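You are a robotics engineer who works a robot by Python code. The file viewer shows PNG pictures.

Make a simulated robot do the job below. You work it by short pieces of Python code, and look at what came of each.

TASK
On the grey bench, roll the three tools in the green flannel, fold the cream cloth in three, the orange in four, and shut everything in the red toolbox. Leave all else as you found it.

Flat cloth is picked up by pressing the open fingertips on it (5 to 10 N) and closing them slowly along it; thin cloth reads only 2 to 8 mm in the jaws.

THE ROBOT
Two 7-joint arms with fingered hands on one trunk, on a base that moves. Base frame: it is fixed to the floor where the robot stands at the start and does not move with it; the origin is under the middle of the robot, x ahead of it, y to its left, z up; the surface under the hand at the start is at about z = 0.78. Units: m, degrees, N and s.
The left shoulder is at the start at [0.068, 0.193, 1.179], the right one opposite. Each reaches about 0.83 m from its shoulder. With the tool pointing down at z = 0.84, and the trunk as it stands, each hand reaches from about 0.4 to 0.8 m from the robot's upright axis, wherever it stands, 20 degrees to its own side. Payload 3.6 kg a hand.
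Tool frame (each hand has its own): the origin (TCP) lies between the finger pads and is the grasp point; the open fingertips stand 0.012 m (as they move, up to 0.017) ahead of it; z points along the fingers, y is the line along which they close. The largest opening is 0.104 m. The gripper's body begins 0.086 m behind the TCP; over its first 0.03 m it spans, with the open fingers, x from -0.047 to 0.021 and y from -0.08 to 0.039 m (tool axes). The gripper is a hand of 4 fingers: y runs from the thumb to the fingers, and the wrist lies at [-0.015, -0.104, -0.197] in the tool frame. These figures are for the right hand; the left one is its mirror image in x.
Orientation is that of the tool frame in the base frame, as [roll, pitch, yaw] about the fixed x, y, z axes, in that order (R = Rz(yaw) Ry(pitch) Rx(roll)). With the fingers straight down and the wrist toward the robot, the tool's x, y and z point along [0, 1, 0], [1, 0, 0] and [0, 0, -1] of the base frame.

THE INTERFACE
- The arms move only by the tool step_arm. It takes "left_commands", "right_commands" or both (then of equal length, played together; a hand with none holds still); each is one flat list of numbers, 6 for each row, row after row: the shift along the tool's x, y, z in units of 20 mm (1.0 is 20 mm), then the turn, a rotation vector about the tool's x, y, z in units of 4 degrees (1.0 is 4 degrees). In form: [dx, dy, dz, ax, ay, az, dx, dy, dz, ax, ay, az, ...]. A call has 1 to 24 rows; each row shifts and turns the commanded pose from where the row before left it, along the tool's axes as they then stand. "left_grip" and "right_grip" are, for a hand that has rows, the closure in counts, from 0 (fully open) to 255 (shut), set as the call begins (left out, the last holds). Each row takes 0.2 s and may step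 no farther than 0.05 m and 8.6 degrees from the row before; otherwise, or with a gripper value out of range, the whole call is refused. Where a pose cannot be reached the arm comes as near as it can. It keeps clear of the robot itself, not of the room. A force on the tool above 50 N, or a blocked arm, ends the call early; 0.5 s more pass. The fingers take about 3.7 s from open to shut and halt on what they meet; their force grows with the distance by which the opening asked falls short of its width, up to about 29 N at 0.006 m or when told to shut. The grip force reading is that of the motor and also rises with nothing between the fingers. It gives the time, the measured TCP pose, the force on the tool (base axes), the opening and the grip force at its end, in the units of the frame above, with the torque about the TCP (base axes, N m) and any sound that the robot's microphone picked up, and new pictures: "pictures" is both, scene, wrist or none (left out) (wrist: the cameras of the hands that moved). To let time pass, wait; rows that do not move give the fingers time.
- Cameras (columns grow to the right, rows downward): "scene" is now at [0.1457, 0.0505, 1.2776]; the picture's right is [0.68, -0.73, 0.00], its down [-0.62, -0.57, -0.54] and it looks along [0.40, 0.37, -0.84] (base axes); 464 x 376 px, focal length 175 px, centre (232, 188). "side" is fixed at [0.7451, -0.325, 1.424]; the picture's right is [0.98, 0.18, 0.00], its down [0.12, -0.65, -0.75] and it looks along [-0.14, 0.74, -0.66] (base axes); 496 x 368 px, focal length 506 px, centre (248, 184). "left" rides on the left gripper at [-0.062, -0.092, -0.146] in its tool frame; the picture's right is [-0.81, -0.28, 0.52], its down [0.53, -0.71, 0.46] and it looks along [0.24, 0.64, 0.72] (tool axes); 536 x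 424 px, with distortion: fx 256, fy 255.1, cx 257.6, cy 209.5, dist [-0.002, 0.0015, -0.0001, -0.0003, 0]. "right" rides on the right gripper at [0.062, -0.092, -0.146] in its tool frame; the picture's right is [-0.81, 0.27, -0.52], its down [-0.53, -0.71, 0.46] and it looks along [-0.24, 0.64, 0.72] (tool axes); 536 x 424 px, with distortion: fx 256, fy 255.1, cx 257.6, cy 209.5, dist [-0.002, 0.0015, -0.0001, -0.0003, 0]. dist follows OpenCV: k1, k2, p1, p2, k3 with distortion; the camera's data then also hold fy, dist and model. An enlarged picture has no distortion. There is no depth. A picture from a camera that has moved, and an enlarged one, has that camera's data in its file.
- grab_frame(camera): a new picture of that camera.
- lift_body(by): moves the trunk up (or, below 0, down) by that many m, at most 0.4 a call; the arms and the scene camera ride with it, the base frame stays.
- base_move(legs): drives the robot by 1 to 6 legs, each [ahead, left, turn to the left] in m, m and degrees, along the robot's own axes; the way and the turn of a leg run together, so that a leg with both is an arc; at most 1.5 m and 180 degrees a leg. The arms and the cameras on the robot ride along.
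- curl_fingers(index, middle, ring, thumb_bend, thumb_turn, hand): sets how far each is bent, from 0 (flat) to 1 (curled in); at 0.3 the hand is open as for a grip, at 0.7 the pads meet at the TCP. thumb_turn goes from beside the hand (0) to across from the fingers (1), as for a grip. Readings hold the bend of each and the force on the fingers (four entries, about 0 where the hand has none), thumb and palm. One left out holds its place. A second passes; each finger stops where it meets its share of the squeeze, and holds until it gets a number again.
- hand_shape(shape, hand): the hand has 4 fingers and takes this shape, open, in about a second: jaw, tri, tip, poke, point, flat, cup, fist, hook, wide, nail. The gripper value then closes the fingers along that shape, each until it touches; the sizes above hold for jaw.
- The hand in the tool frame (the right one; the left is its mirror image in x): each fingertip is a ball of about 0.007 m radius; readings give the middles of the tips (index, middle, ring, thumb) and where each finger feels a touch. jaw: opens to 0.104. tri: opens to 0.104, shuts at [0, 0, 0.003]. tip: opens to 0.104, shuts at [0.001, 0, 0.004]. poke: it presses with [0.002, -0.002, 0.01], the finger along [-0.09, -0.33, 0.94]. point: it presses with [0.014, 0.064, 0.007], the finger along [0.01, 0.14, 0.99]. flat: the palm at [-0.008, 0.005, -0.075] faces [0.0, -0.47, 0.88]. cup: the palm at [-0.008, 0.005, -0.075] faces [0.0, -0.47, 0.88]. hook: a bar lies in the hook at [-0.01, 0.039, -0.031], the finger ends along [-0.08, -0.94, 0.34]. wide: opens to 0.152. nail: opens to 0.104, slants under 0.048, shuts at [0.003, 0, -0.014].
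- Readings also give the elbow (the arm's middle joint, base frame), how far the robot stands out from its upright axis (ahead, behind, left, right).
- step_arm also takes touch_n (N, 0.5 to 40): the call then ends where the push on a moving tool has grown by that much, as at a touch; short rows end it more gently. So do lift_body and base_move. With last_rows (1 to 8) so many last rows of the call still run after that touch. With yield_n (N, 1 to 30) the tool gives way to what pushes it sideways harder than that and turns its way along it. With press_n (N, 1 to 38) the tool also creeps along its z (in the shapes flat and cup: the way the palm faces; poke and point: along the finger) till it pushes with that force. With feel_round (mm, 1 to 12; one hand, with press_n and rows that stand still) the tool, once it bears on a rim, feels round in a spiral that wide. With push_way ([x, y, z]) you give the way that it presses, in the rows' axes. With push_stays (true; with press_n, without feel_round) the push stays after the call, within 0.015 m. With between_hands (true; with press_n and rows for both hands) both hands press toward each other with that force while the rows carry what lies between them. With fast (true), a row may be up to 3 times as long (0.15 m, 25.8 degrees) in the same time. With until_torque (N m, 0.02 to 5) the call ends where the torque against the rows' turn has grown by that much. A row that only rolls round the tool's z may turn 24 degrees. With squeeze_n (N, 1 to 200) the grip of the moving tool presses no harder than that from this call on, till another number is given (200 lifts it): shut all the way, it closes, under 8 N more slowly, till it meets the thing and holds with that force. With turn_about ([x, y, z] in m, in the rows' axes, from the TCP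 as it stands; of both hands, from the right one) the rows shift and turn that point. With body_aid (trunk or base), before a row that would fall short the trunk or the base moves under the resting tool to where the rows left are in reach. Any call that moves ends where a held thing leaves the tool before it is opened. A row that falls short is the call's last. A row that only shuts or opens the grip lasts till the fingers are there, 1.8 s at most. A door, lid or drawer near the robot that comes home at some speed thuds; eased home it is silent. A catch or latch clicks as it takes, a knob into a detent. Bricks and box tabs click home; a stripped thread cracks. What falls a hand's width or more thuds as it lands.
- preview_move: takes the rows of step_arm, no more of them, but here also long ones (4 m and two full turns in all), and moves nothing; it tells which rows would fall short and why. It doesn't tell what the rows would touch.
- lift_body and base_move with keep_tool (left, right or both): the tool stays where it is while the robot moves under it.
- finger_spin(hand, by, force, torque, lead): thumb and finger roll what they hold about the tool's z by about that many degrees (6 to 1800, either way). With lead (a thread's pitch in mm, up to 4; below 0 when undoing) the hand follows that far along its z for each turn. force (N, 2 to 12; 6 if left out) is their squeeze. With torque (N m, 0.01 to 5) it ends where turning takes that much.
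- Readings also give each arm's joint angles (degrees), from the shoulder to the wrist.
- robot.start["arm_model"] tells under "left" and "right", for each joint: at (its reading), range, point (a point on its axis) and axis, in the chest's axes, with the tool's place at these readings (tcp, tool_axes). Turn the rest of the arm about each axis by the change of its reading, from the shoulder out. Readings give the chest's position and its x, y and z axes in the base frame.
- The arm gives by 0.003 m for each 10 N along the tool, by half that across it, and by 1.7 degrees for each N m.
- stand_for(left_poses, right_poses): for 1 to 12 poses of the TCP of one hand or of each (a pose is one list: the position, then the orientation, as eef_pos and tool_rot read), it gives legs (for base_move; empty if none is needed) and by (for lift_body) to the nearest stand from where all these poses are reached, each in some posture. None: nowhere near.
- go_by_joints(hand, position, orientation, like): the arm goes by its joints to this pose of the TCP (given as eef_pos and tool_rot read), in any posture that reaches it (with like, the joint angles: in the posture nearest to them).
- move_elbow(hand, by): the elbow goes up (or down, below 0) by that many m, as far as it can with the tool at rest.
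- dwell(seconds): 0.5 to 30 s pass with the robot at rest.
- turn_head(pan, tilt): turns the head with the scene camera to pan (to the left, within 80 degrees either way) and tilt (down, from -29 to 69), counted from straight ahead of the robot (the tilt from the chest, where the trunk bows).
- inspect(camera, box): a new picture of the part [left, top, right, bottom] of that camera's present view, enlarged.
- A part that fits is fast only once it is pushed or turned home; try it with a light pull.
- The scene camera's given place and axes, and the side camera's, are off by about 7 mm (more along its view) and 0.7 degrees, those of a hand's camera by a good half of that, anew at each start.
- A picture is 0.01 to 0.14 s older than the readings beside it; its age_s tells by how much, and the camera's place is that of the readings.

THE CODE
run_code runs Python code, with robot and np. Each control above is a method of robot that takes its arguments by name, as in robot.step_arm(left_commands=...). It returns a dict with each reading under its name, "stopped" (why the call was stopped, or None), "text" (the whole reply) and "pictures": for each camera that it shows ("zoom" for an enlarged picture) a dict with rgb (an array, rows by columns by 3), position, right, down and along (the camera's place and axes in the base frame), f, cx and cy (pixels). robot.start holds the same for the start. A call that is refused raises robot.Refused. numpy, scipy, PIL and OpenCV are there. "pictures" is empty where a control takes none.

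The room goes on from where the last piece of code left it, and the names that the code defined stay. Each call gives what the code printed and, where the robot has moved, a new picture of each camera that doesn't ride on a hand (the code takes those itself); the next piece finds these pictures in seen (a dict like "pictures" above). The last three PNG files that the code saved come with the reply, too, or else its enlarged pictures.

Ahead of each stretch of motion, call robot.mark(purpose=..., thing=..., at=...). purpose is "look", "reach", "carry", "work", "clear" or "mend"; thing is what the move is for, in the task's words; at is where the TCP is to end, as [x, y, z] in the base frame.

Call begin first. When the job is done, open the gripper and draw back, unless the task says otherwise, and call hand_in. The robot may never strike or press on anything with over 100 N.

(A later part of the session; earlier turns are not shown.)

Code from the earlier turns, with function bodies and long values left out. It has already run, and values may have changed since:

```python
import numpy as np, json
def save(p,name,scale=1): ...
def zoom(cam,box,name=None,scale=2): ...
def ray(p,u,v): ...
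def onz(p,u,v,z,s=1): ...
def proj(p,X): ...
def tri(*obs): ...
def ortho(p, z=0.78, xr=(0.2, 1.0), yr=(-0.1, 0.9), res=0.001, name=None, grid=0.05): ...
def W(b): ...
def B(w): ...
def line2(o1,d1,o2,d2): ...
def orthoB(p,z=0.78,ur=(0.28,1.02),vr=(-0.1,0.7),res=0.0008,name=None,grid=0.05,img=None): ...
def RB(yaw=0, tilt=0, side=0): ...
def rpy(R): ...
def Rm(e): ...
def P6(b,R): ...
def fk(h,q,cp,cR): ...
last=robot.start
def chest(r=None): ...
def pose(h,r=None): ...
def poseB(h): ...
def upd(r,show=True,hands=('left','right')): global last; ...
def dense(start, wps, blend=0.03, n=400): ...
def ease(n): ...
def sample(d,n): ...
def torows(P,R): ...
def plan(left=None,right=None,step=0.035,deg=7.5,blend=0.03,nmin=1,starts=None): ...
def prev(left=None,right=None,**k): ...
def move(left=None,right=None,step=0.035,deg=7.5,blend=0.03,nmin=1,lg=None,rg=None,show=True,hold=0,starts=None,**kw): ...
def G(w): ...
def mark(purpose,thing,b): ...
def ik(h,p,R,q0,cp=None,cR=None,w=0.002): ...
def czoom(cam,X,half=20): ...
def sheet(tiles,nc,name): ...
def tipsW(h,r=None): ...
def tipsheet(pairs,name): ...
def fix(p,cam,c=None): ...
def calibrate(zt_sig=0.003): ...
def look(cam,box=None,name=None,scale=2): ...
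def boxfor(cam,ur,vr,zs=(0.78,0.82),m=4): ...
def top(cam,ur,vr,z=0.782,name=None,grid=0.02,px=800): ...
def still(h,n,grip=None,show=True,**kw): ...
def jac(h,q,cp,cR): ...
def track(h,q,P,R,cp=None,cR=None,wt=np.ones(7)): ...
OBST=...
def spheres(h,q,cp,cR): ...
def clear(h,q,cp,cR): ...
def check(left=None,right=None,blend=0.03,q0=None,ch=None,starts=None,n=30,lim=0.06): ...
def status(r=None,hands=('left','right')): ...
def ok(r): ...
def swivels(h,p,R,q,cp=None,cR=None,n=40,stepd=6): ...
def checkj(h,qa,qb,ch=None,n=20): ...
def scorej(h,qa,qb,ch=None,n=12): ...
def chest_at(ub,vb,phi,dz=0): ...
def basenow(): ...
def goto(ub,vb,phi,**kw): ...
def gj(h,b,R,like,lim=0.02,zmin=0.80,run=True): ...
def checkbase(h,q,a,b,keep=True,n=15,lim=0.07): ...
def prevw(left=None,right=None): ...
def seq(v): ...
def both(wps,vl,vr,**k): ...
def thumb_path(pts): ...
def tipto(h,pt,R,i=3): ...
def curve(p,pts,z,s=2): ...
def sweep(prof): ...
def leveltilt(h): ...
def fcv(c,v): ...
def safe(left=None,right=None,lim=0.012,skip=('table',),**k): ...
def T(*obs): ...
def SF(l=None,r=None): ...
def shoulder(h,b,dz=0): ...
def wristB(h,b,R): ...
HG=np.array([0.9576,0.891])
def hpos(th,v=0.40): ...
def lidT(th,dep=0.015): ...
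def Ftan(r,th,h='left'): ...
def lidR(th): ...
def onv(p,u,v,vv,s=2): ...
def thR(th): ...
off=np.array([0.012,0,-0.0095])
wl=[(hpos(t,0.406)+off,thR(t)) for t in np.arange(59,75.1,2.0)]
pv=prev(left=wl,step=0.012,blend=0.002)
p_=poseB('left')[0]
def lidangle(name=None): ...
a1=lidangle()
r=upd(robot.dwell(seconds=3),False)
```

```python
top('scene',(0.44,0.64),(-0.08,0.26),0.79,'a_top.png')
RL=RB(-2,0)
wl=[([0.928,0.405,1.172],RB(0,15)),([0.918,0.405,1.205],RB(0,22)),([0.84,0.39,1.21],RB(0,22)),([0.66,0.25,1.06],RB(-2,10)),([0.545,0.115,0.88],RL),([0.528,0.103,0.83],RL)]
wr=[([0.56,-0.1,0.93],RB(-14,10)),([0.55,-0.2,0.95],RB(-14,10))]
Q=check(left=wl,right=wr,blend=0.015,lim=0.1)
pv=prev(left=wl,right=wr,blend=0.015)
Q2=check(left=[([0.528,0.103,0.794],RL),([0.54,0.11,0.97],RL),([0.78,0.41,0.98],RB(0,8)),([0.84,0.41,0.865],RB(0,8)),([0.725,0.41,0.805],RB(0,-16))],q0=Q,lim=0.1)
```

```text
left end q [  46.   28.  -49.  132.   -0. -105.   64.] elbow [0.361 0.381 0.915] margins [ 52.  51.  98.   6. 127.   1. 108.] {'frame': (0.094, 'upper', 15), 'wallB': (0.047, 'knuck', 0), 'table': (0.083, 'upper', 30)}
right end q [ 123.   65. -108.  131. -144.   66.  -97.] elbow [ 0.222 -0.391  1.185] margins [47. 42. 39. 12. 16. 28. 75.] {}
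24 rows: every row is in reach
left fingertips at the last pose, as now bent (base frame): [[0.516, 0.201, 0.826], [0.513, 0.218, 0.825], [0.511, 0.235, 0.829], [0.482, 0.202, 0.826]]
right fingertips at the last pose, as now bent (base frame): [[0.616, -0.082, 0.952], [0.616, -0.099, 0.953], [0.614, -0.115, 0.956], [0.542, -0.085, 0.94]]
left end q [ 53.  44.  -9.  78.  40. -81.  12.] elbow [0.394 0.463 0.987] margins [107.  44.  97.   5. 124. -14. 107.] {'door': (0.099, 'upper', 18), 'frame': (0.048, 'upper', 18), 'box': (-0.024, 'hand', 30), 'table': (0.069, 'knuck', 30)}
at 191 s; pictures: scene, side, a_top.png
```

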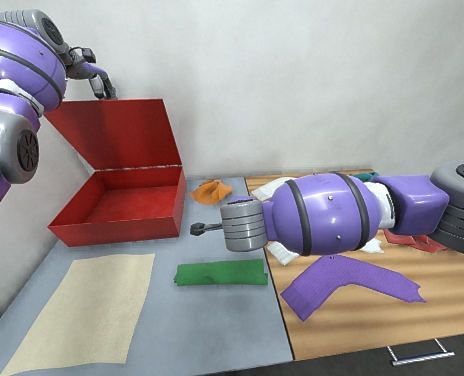

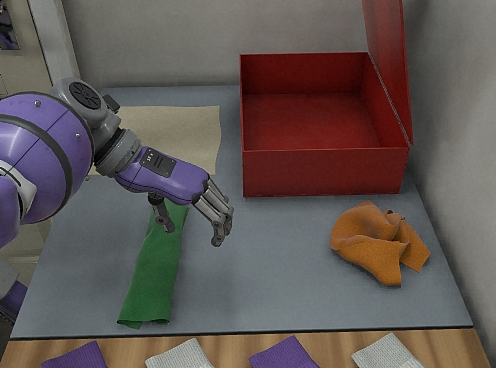

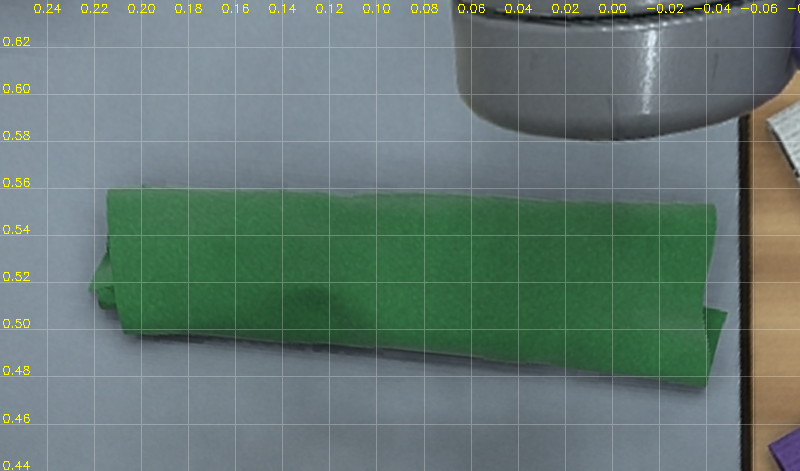

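```python
OBST.pop('box',None)
OBST.update({'bF':([0.663,0.226,0.7],[0.667,0.589,0.89]),'bR':([0.663,0.226,0.7],[0.955,0.231,0.89]),'bL':([0.663,0.584,0.7],[0.955,0.589,0.89]),'bB':([0.95,0.226,0.7],[0.957,0.589,0.89])})
mark('clear','red toolbox lid',[0.918,0.405,1.205])
r=safe(left=wl[:2],step=0.015,blend=0.01)
a2=lidangle(); print('lid',a2)
assert a2>72
for i,(z0,z1) in enumerate([(0.89,0.96),(0.96,1.03),(1.03,1.10),(1.10,1.178)]):
    OBST['lid%d'%i]=([0.955-(z1-0.891)/np.tan(np.radians(74.2)),0.226,z0],[0.96-(z0-0.891)/np.tan(np.radians(74.2)),0.589,z1])
wr=[([0.58,-0.15,0.95],RB(-14,10))]
wl2=wl[2:-2]+[([0.545,0.115,0.88],RL),([0.526,0.103,0.825],RL)]
mark('reach','green flannel roll',[0.526,0.103,0.794])
r=safe(left=[wl2[0],([0.74,0.31,1.13],RB(-1,15))],right=wr,step=0.035,blend=0.04,lim=0.0)
r=safe(left=wl2[1:],step=0.035,blend=0.04,lg=G(0.078))
print('lid',lidangle())
pl=look('left',[150,160,536,424],'a_left.png')
p1=look('side',[80,170,260,335],'a_end.png')
```

```text
5 rows
t 192.4 stopped: None 
  left B [0.9174 0.4053 1.2043] y [0.93 0.01 0.37] z [ 0.37 -0.   -0.93] F [-0.4  0.2  0. ] w 0.0179 gf 0.1 ff [0.0, 0.0, 0.0, 0.0, 0.1, 0.0]
      q [111.3, 37.3, -18.5, 50.1, 30.7, -72.1, -0.6] elbow [0.513 0.4   1.179]
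lid 75.199
10 rows
t 194.9 stopped: None 
  left B [0.74   0.3108 1.1294] y [ 0.96 -0.02  0.26] z [ 0.26 -0.   -0.96] F [-0.4  0.2  0.1] w 0.0179 gf 0.1 ff [0.0, 0.0, 0.0, 0.1, 0.1, 0.0]
      q [78.9, 45.7, -9.6, 111.8, 36.2, -102.0, 28.0] elbow [0.46  0.451 1.063]
  right B [ 0.5804 -0.1494  0.9503] y [ 0.96 -0.24  0.17] z [ 0.17 -0.04 -0.99] F [0.  0.5 0.2] w 0.0601 gf 0.1 ff [0.0, 0.0, 0.0, 0.1, 0.1, 0.0]
      q [120.3, 52.7, -104.2, 127.4, -143.8, 72.0, -92.2] elbow [ 0.283 -0.366  1.182]
16 rows
t 198.6 stopped: None 
  left B [0.5276 0.1023 0.8252] y [ 1.   -0.03 -0.  ] z [ 0.  0. -1.] F [-0.5  0.1  0.2] w 0.0792 gf 0.1 ff [0.0, 0.0, 0.1, 0.0, 0.1, 0.1]
      q [55.0, 33.2, -59.4, 131.1, 5.3, -104.3, 74.6] elbow [0.394 0.396 0.942]
lid 75.199
at 199 s; pictures: scene, side, a_left.png, a_end.png
```

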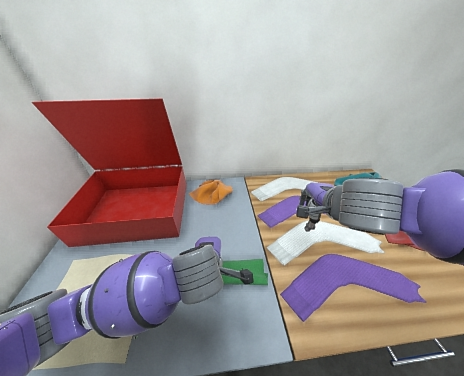

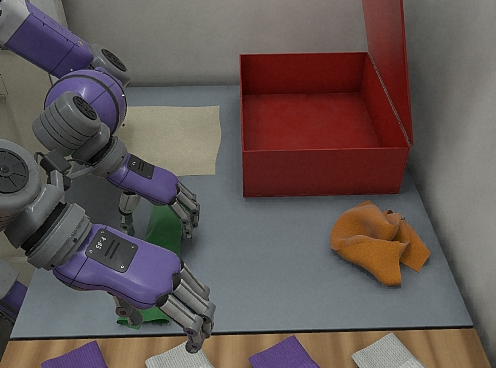

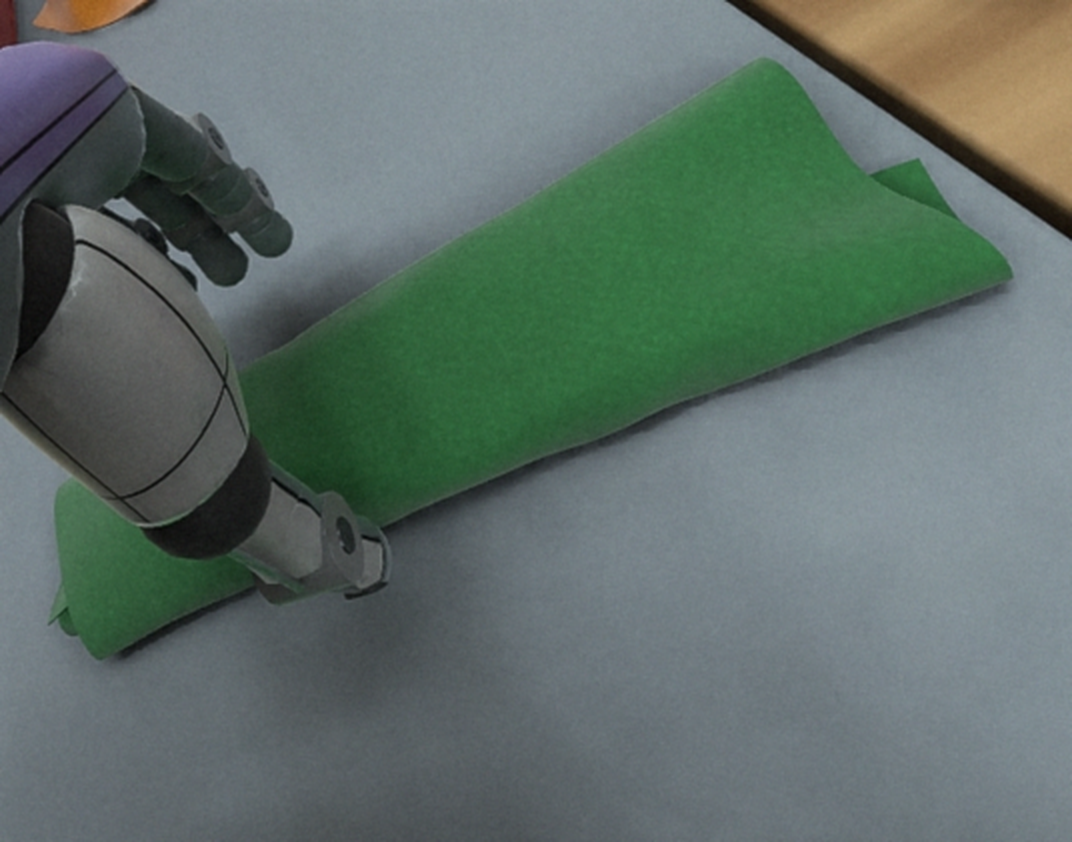

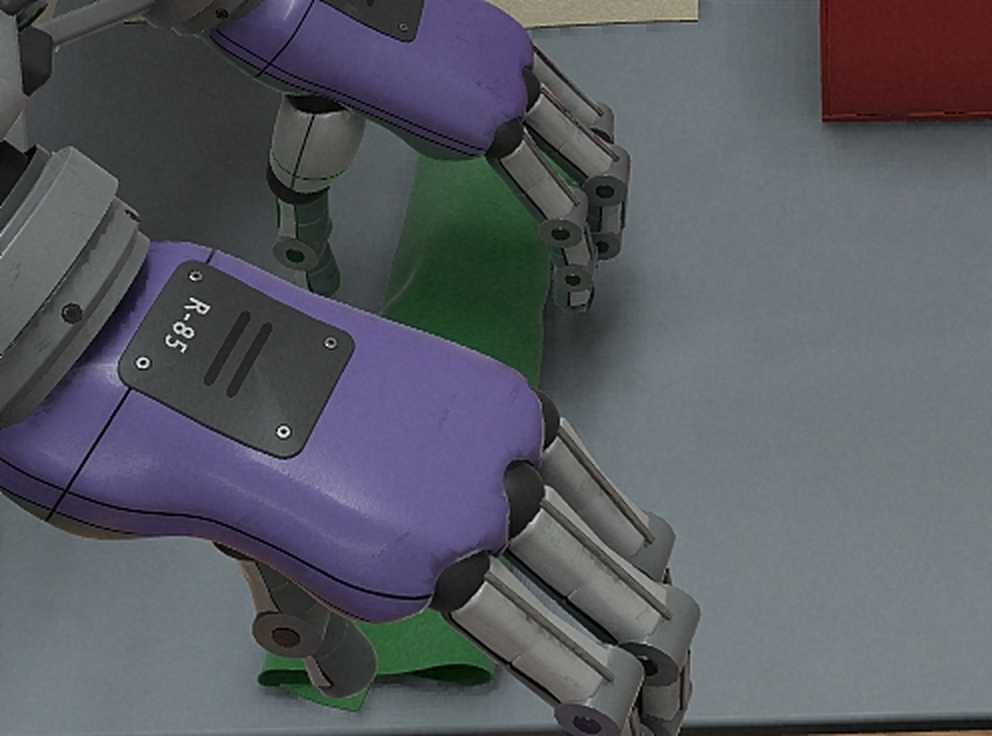

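```python
lt=leveltilt('left'); print(lt,last['left_fingertips'])
RL=RB(-2,lt)
r=safe(left=[([0.527,0.102,0.80],RL)],step=0.012)
r=move(left=[([0.527,0.102,0.791],RL)],step=0.004,touch_n=2)
print(np.round([B(t) for t in tipsW('left')],4))
pl=look('left',[150,160,536,424],'a_left.png')
```

```text
0.4307953346848293 [[-0.0051, 0.0459, 0.0042], [0.0114, 0.0463, 0.0037], [0.028, 0.0461, 0.0001], [0.0003, -0.0472, 0.003]]
4 rows
t 199.7 stopped: None 
  left B [0.527  0.102  0.7996] y [ 1.   -0.04  0.01] z [ 0.01 -0.01 -1.  ] F [-0.6  0.   0.2] w 0.0792 gf 0.1 ff [0.0, 0.1, 0.0, 0.1, 0.1, 0.0]
      q [52.4, 34.1, -60.8, 128.3, 2.3, -99.0, 75.4] elbow [0.383 0.403 0.937]
4 rows
t 200.9 stopped: None 
  left B [0.5267 0.1017 0.7916] y [ 1.   -0.04  0.01] z [ 0.01  0.   -1.  ] F [-0.5  0.   0.3] w 0.0792 gf 0.1 ff [0.0, 0.0, 0.0, 0.0, 0.0, 0.1]
      q [52.8, 34.3, -62.5, 127.2, 1.8, -98.0, 76.5] elbow [0.384 0.403 0.938]
[[0.5724 0.095  0.7878]
 [0.5734 0.1115 0.7883]
 [0.5738 0.128  0.792 ]
 [0.4795 0.1038 0.7882]]
at 201 s; pictures: scene, side, a_left.png
```

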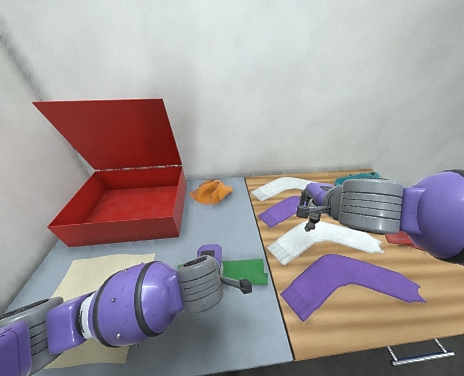

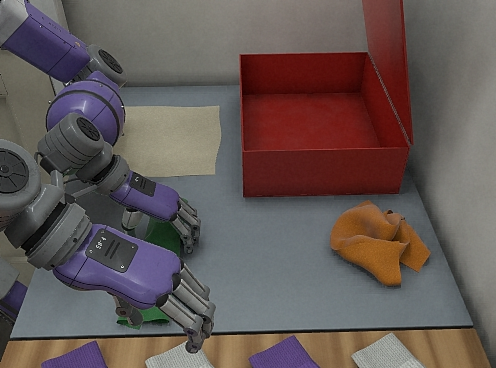

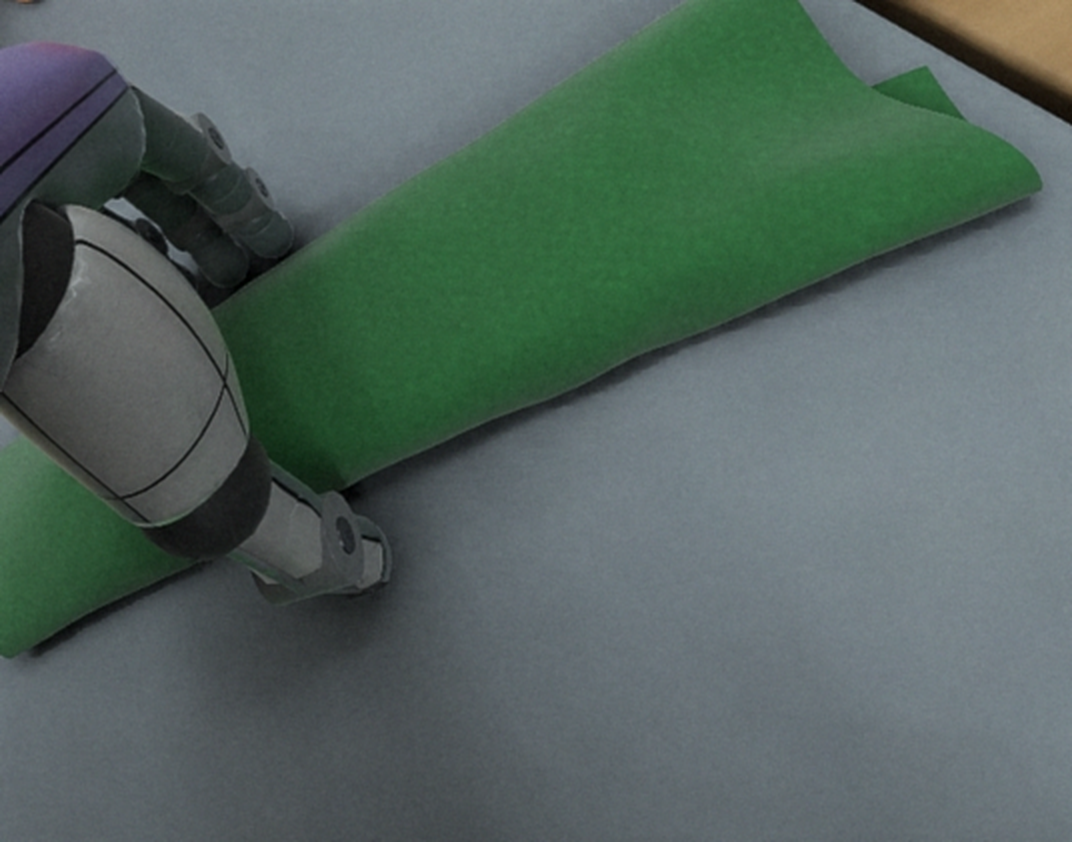

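```python
r=still('left',10,grip=255,squeeze_n=8)
for i in range(4):
    if r['left_finger_force']>6: break
    r=upd(robot.dwell(seconds=1),True,('left',))
for k in ('left_fingertips','left_touch','left_torque'): print(k,r.get(k))
print(np.round([B(t) for t in tipsW('left')],4))
pl=look('left',[130,130,536,424],'a_left.png')
pr=look('right',None,'a_right.png')
```

```text
t 206.3 stopped: None 
  left B [0.5274 0.1016 0.7931] y [ 1.   -0.04  0.01] z [ 0.01  0.   -1.  ] F [0.6 0.4 4.8] w 0.0339 gf 8.2 ff [1.7, 1.9, 0.4, 0.0, 0.2, 0.1]
      q [52.9, 34.2, -62.3, 127.2, 2.0, -98.2, 76.4] elbow [0.385 0.402 0.938]
left_fingertips [[-0.0061, 0.01, 0.0051], [0.0107, 0.009, 0.005], [0.0279, 0.0071, 0.0014], [-0.0026, -0.0466, 0.0029]]
left_touch [[-0.0063, 0.005, 0.0049], [0.0077, 0.0058, 0.0113], None, None]
left_torque [0.0, 0.0, 0.01]
[[0.5373 0.0951 0.7881]
 [0.5369 0.112  0.7882]
 [0.5356 0.1292 0.7918]
 [0.4808 0.1007 0.7898]]
at 207 s; pictures: scene, side, a_left.png, a_right.png
```

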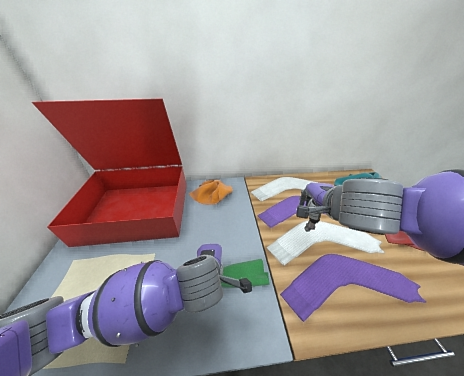

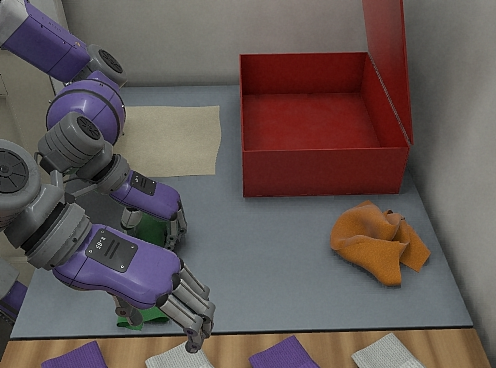

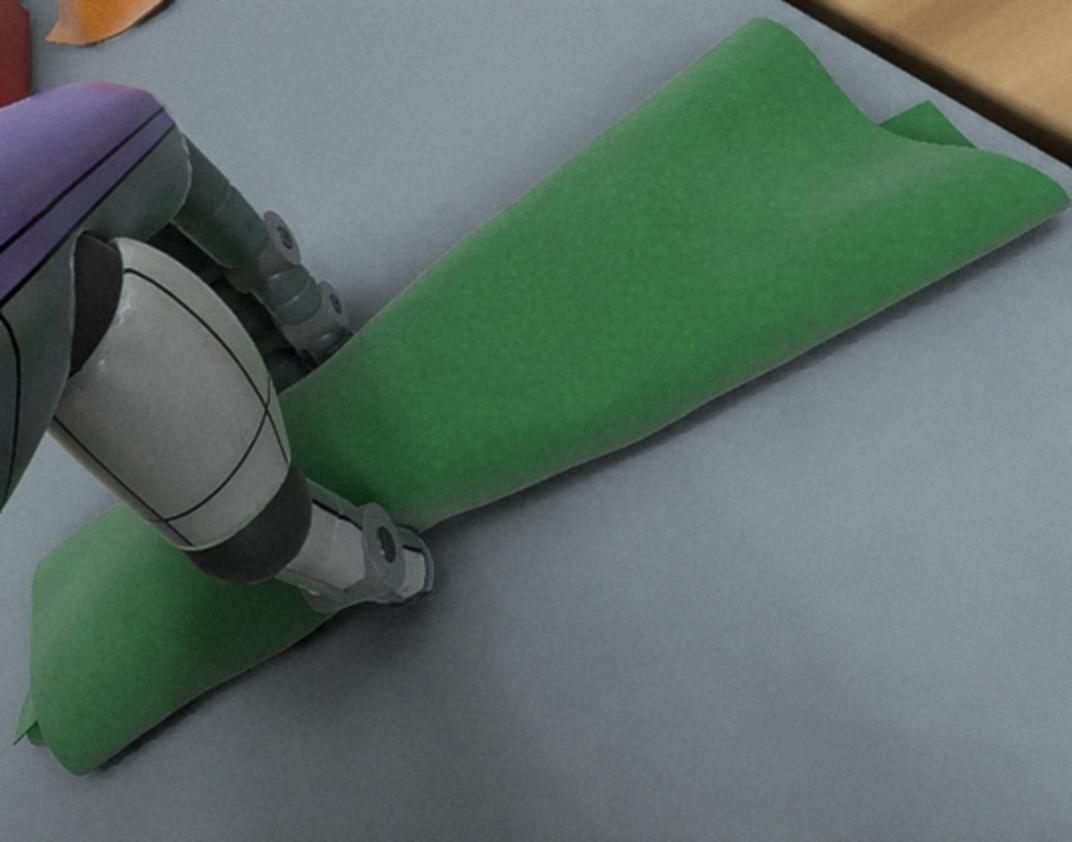

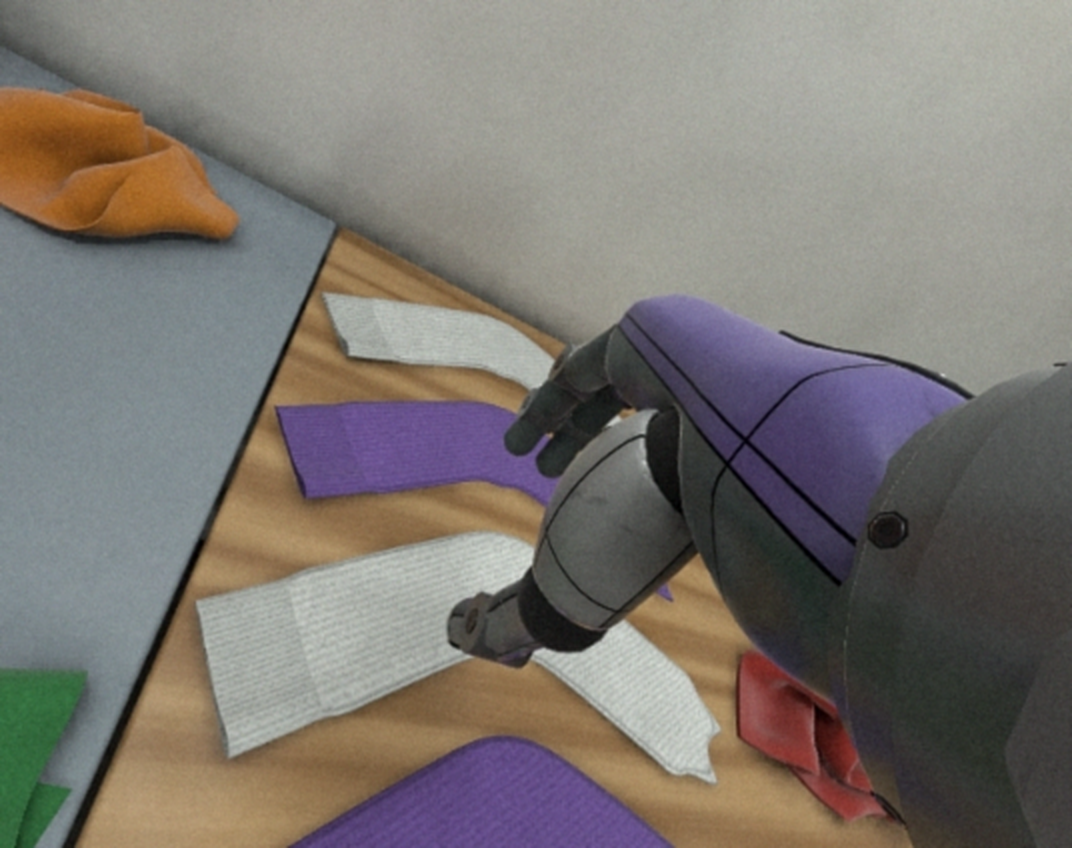

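```python
mark('carry','green flannel roll',[0.742,0.41,0.80])
wl=[([0.528,0.103,0.82],RB(-2,0,-1)),([0.565,0.125,0.885],RB(-2,3,-3))]
check(left=wl,blend=0.015,lim=0.08)
r=safe(left=wl,step=0.012,blend=0.015,hold=2)
for k in ('left_fingertips','left_touch','left_mean force','left_torque'): print(k,r.get(k))
pl=look('left',[130,130,536,424],'a_left.png')
pc=look('scene',[140,200,300,330],'a_scene.png')
```

```text
left end q [  60.   39.  -51.  135.   15. -103.   72.] elbow [0.413 0.422 0.972] margins [110.  57.  85.   9. 149.  12.  96.] {'table': (0.065, 'knuck', 0)}
14 rows
t 210.0 stopped: None 
  left B [0.565  0.1249 0.8831] y [ 1.   -0.04  0.05] z [ 0.05 -0.05 -1.  ] F [-0.3  0.2 -0.6] w 0.0343 gf 7.7 ff [2.0, 0.5, 0.3, 0.1, 0.2, 0.1]
      q [59.5, 39.1, -50.8, 135.2, 15.0, -102.8, 72.0] elbow [0.412 0.421 0.971]
left_fingertips [[-0.0069, 0.0104, 0.0048], [0.0117, 0.0088, 0.0051], [0.0279, 0.0071, 0.0014], [-0.0026, -0.0466, 0.0029]]
left_touch [[-0.0082, 0.0047, 0.0051], [0.0111, 0.0037, 0.0053], [0.0271, 0.0008, 0.0017], None]
left_mean force [-0.4, -0.08, -0.68]
left_torque [0.0, 0.01, -0.01]
at 211 s; pictures: scene, side, a_left.png, a_scene.png
```

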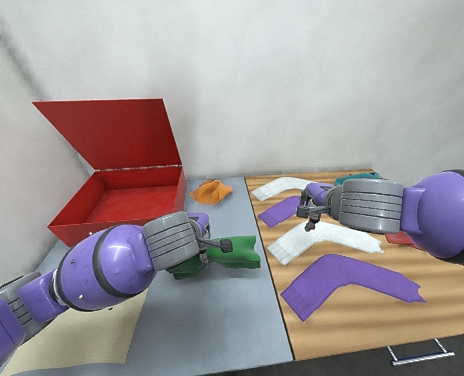

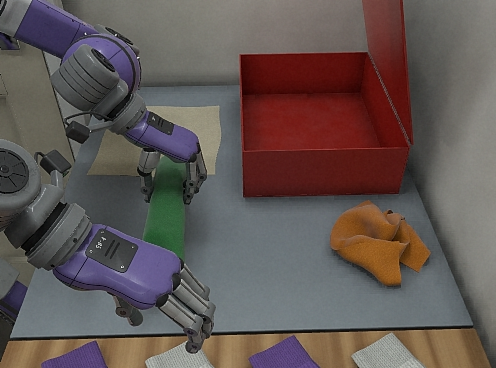

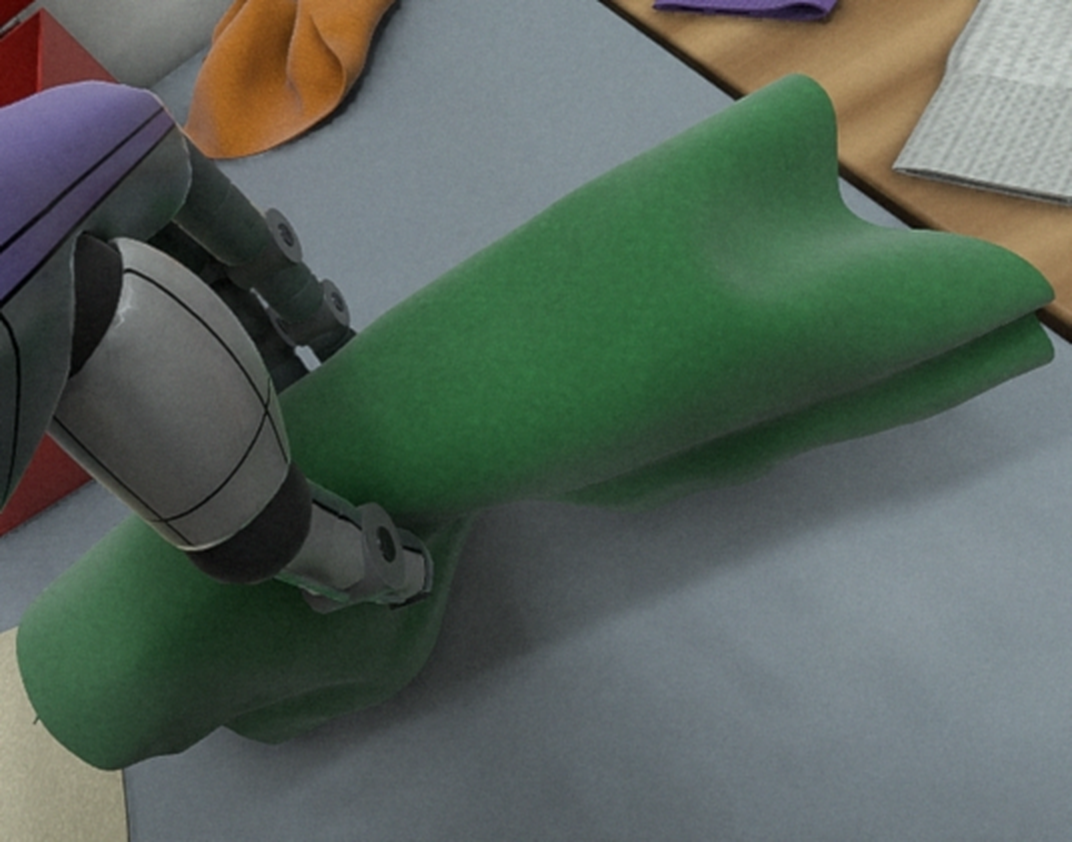

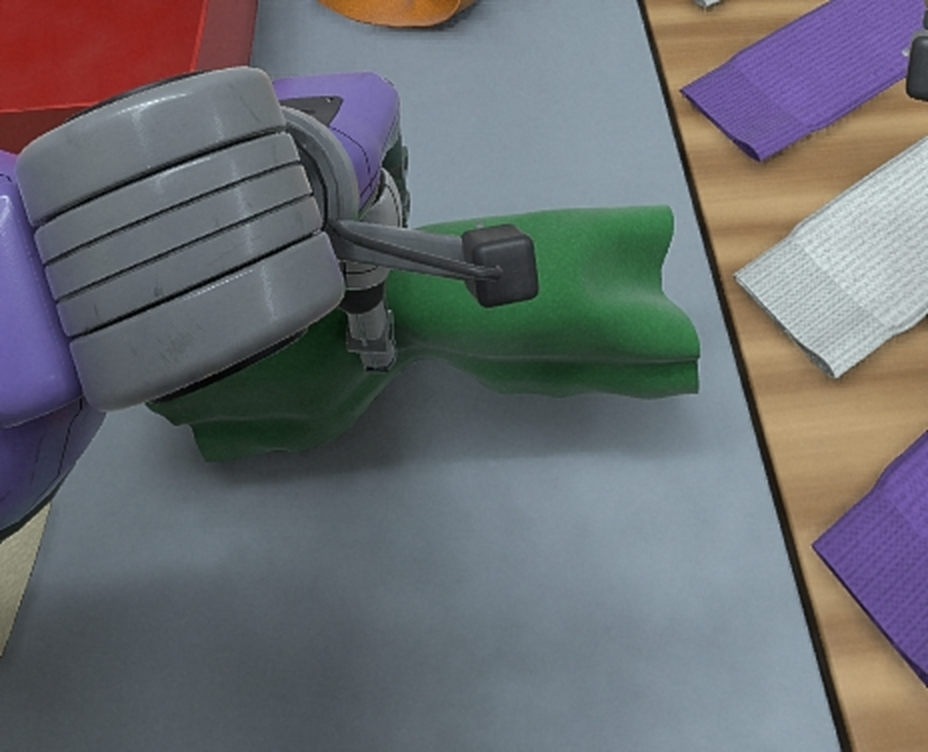

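```python
w1=[([0.625,0.2,0.975],RB(-1,10,-3)),([0.79,0.41,0.985],RB(0,10,-3)),([0.85,0.425,0.93],RB(0,8,-3)),([0.853,0.425,0.866],RB(0,6,-3))]
w2=[([0.795,0.425,0.838],RB(0,-4,-3)),([0.755,0.425,0.815],RB(0,-12,-2))]
Q=check(left=w1,blend=0.03,lim=0.06); check(left=w2+[([0.742,0.425,0.797],RB(0,-12))],q0=Q,blend=0.01,lim=0.06)
pv=prev(left=w1+w2,blend=0.02)
if 'every row' in pv['text']:
    r=safe(left=w1,step=0.022,blend=0.04)
    p1=look('side',[230,40,420,200],'a_end.png')
    pl=look('left',[130,130,536,424],'a_left.png')
    pc=look('scene',[30,130,200,260],'a_scene.png')
```

```text
left end q [ 73.  50. -31.  60.  52. -51.  10.] elbow [0.44  0.467 1.047] margins [ 96.  62.  96.   6. 111.  12. 100.] {'frame': (0.004, 'upper', 17), 'wallL': (0.056, 'upper', 17), 'lid0': (0.052, 'knuck', 29), 'lid1': (0.034, 'knuck', 28), 'lid2': (0.03, 'knuck', 25), 'lid3': (0.059, 'hand', 25)}
left end q [ 61.  57. -33.  75.  55. -63.  20.] elbow [0.399 0.501 1.039] margins [ 97.  73. 114.  58. 107.  50. 152.] {'frame': (0.039, 'upper', 29), 'bF': (0.018, 'thumbbase', 30), 'lid0': (0.052, 'knuck', 0), 'lid1': (0.037, 'knuck', 0)}
22 rows: every row is in reach
left fingertips at the last pose, as now bent (base frame): [[0.665, 0.562, 0.809], [0.66, 0.58, 0.808], [0.656, 0.596, 0.812], [0.61, 0.556, 0.822]]
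Traceback (most recent call last):
  File "code123", line 6, in <module>
    r=safe(left=w1,step=0.022,blend=0.04)
  File "code71", line 9, in safe
    assert o in skip or v[0]>lim,(h,o,v,i)
           ^^^^^^^^^^^^^^^^^^^^^
AssertionError: ('left', 'frame', (0.012, 'upper'), 11)
at 214 s; pictures: scene, side
```

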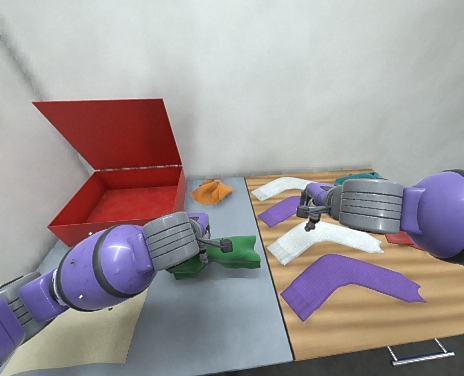

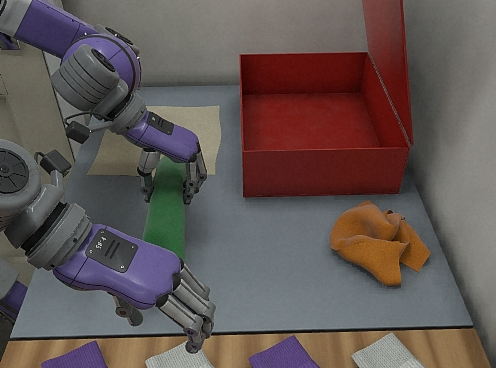

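```python
w1=[([0.64,0.125,0.95],RB(-2,6,-3)),([0.78,0.15,0.985],RB(-2,4,-3)),([0.82,0.40,0.985],RB(0,2,-3)),([0.85,0.425,0.93],RB(0,4,-3)),([0.853,0.425,0.866],RB(0,4,-3))]
Q=check(left=w1,blend=0.05,lim=0.06); check(left=w2+[([0.742,0.425,0.797],RB(0,-12))],q0=Q,blend=0.01,lim=0.06)
pv=prev(left=w1+w2,blend=0.03)
```

```text
left end q [ 74.  49. -29.  58.  51. -54.   8.] elbow [0.446 0.46  1.047] margins [ 86.  58.  96.   9. 112.  12. 100.] {'lid0': (0.049, 'knuck', 30), 'lid1': (0.031, 'knuck', 27), 'lid2': (0.023, 'knuck', 25), 'lid3': (0.041, 'hand', 24)}
left end q [ 60.  56. -31.  75.  54. -64.  19.] elbow [0.398 0.499 1.034] margins [ 96.  72. 116.  56. 108.  49. 153.] {'frame': (0.039, 'upper', 30), 'bF': (0.018, 'thumbbase', 30), 'lid0': (0.049, 'knuck', 0), 'lid1': (0.035, 'knuck', 0)}
25 rows: every row is in reach
left fingertips at the last pose, as now bent (base frame): [[0.665, 0.562, 0.809], [0.66, 0.58, 0.808], [0.656, 0.596, 0.812], [0.61, 0.556, 0.822]]
at 218 s; pictures: scene, side
```

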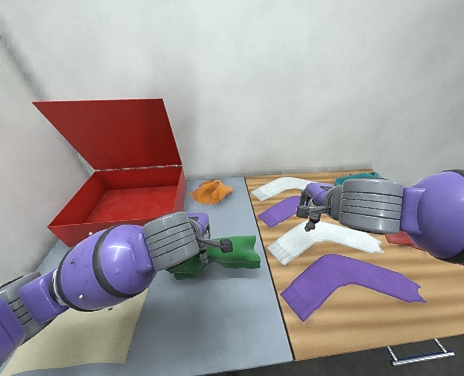

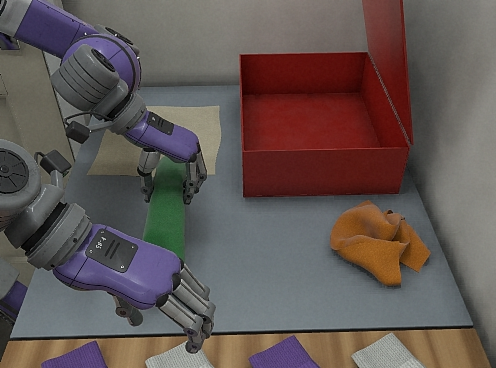

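```python
r=safe(left=w1,step=0.025,blend=0.05)
for k in ('left_fingertips','left_touch'): print(k,r.get(k))
p1=look('side',[230,40,420,200],'a_end.png')
pl=look('left',[130,130,536,424],'a_left.png')
pc=look('scene',[30,130,200,260],'a_scene.png')
```

```text
29 rows
t 228.0 stopped: None 
  left B [0.8528 0.4256 0.866 ] y [1.   0.   0.07] z [ 0.07 -0.05 -1.  ] F [-0.6  0.  -0.7] w 0.0347 gf 8.2 ff [2.1, 0.6, 0.3, 0.1, 0.3, 0.1]
      q [73.7, 48.6, -28.6, 58.5, 51.0, -54.0, 8.3] elbow [0.445 0.461 1.046]
left_fingertips [[-0.0069, 0.0104, 0.0048], [0.0117, 0.0088, 0.0051], [0.0279, 0.0071, 0.0014], [-0.0026, -0.0466, 0.0029]]
left_touch [[-0.0063, 0.0055, 0.0048], [0.0113, 0.0031, 0.0046], None, None]
at 229 s; pictures: scene, side, a_end.png, a_left.png, a_scene.png
```

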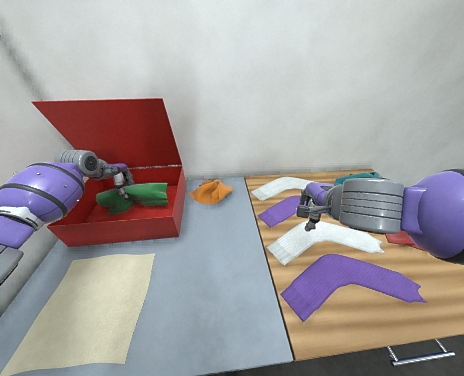

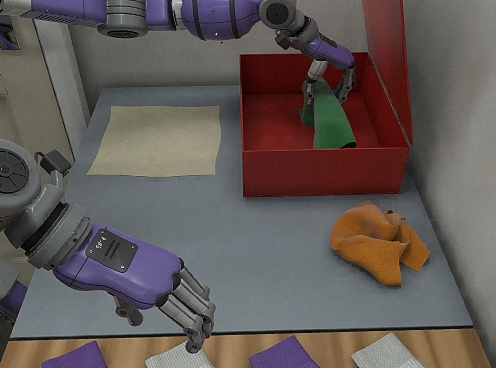

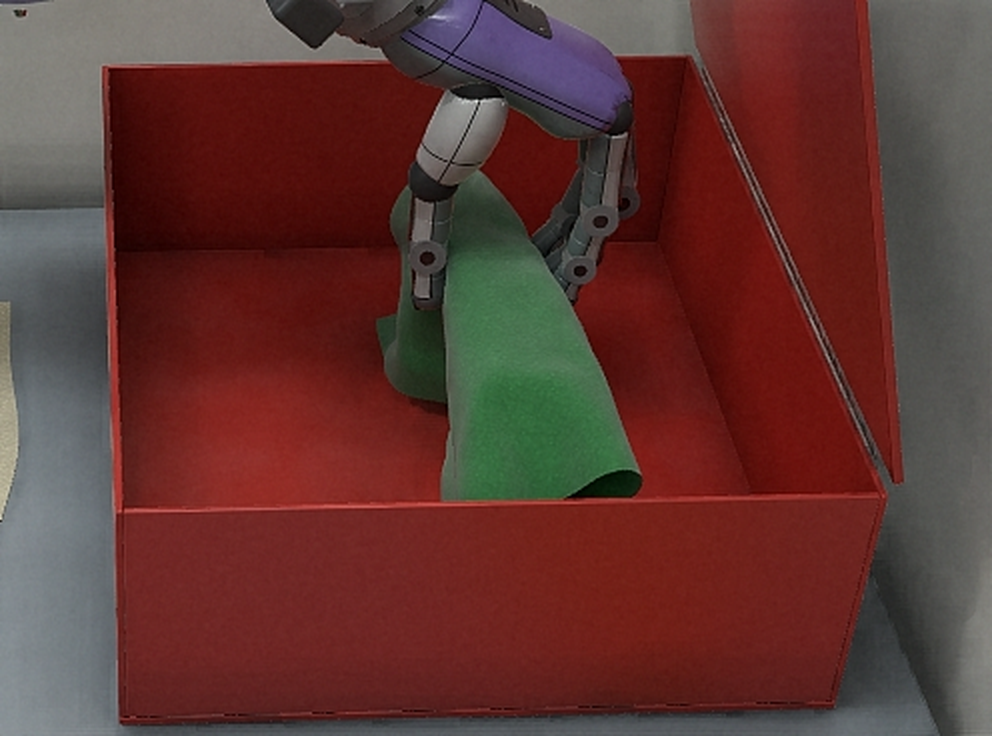

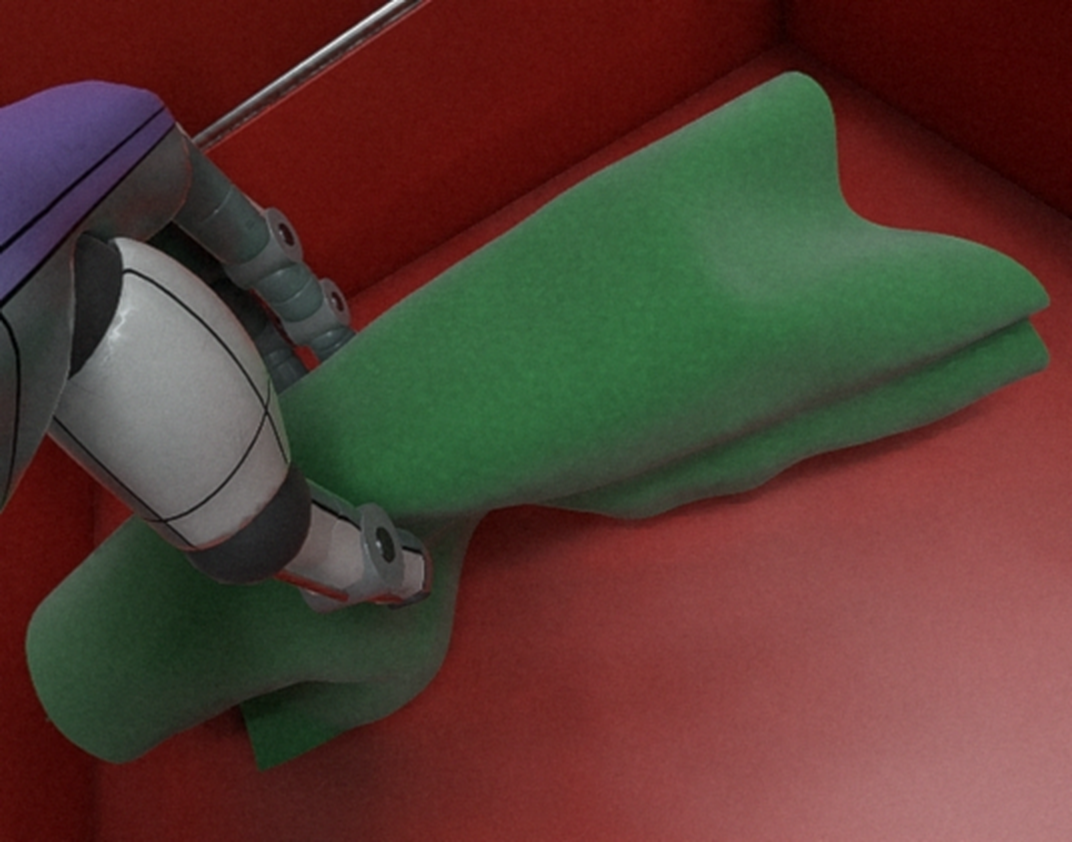

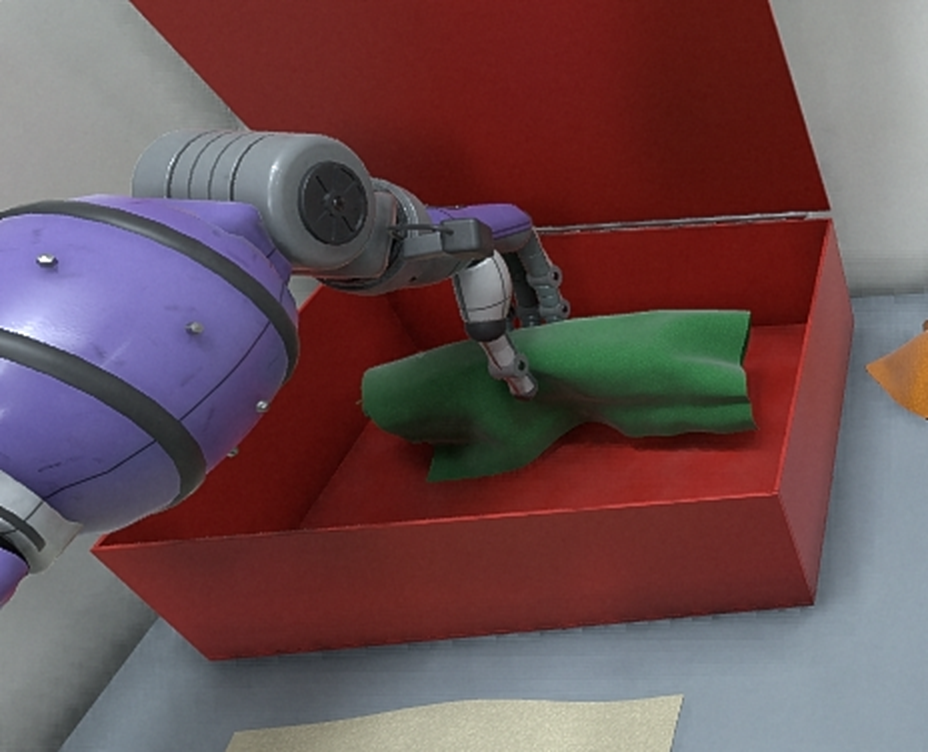

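```python
print('L tail corner',T((pl,262,768),(pc,428,480),(p1,377,320)))
print('R tail corner',T((pl,1050,362),(pc,757,430)))
print('R far corner',T((pc,750,312),(p1,640,478)))
print('L end',T((pl,47,718),(pc,358,402)))
```

```text
L tail corner (array([0.7958, 0.5131, 0.7868]), [0.0012, 0.0011, 0.0004])
R tail corner (array([0.802 , 0.2767, 0.8092]), [0.0018, 0.0018])
R far corner (array([0.875 , 0.2838, 0.859 ]), [0.0005, 0.0005])
L end (array([0.8138, 0.5389, 0.8503]), [0.0012, 0.0012])
at 229 s; pictures: none, as the robot has not moved
```

```python
w2=[([0.836,0.425,0.866],RB(0,4,-3)),([0.815,0.425,0.843],RB(0,3,-3)),([0.78,0.425,0.827],RB(0,-2,-3)),([0.752,0.425,0.812],RB(0,-10,-2))]
r=safe(left=w2,step=0.01,blend=0.01)
for k in ('left_fingertips','left_touch'): print(k,r.get(k))
p1=look('side',[215,40,365,170],'a_end.png')
pl=look('left',[100,130,536,424],'a_left.png')
```

```text
16 rows
t 236.2 stopped: None 
  left B [0.7528 0.4245 0.812 ] y [ 0.99  0.   -0.17] z [-0.17 -0.04 -0.98] F [-0.4  0.1 -0.6] w 0.0347 gf 8.1 ff [2.2, 0.4, 0.2, 0.1, 0.4, 0.0]
      q [59.7, 56.2, -28.1, 74.7, 54.6, -64.1, 17.8] elbow [0.399 0.5   1.034]
left_fingertips [[-0.0069, 0.0104, 0.0048], [0.0117, 0.0088, 0.0051], [0.0279, 0.0071, 0.0014], [-0.0026, -0.0466, 0.0029]]
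left_touch [[-0.0071, 0.005, 0.0055], [0.011, 0.0021, 0.0049], None, None]
at 237 s; pictures: scene, side, a_end.png, a_left.png
```

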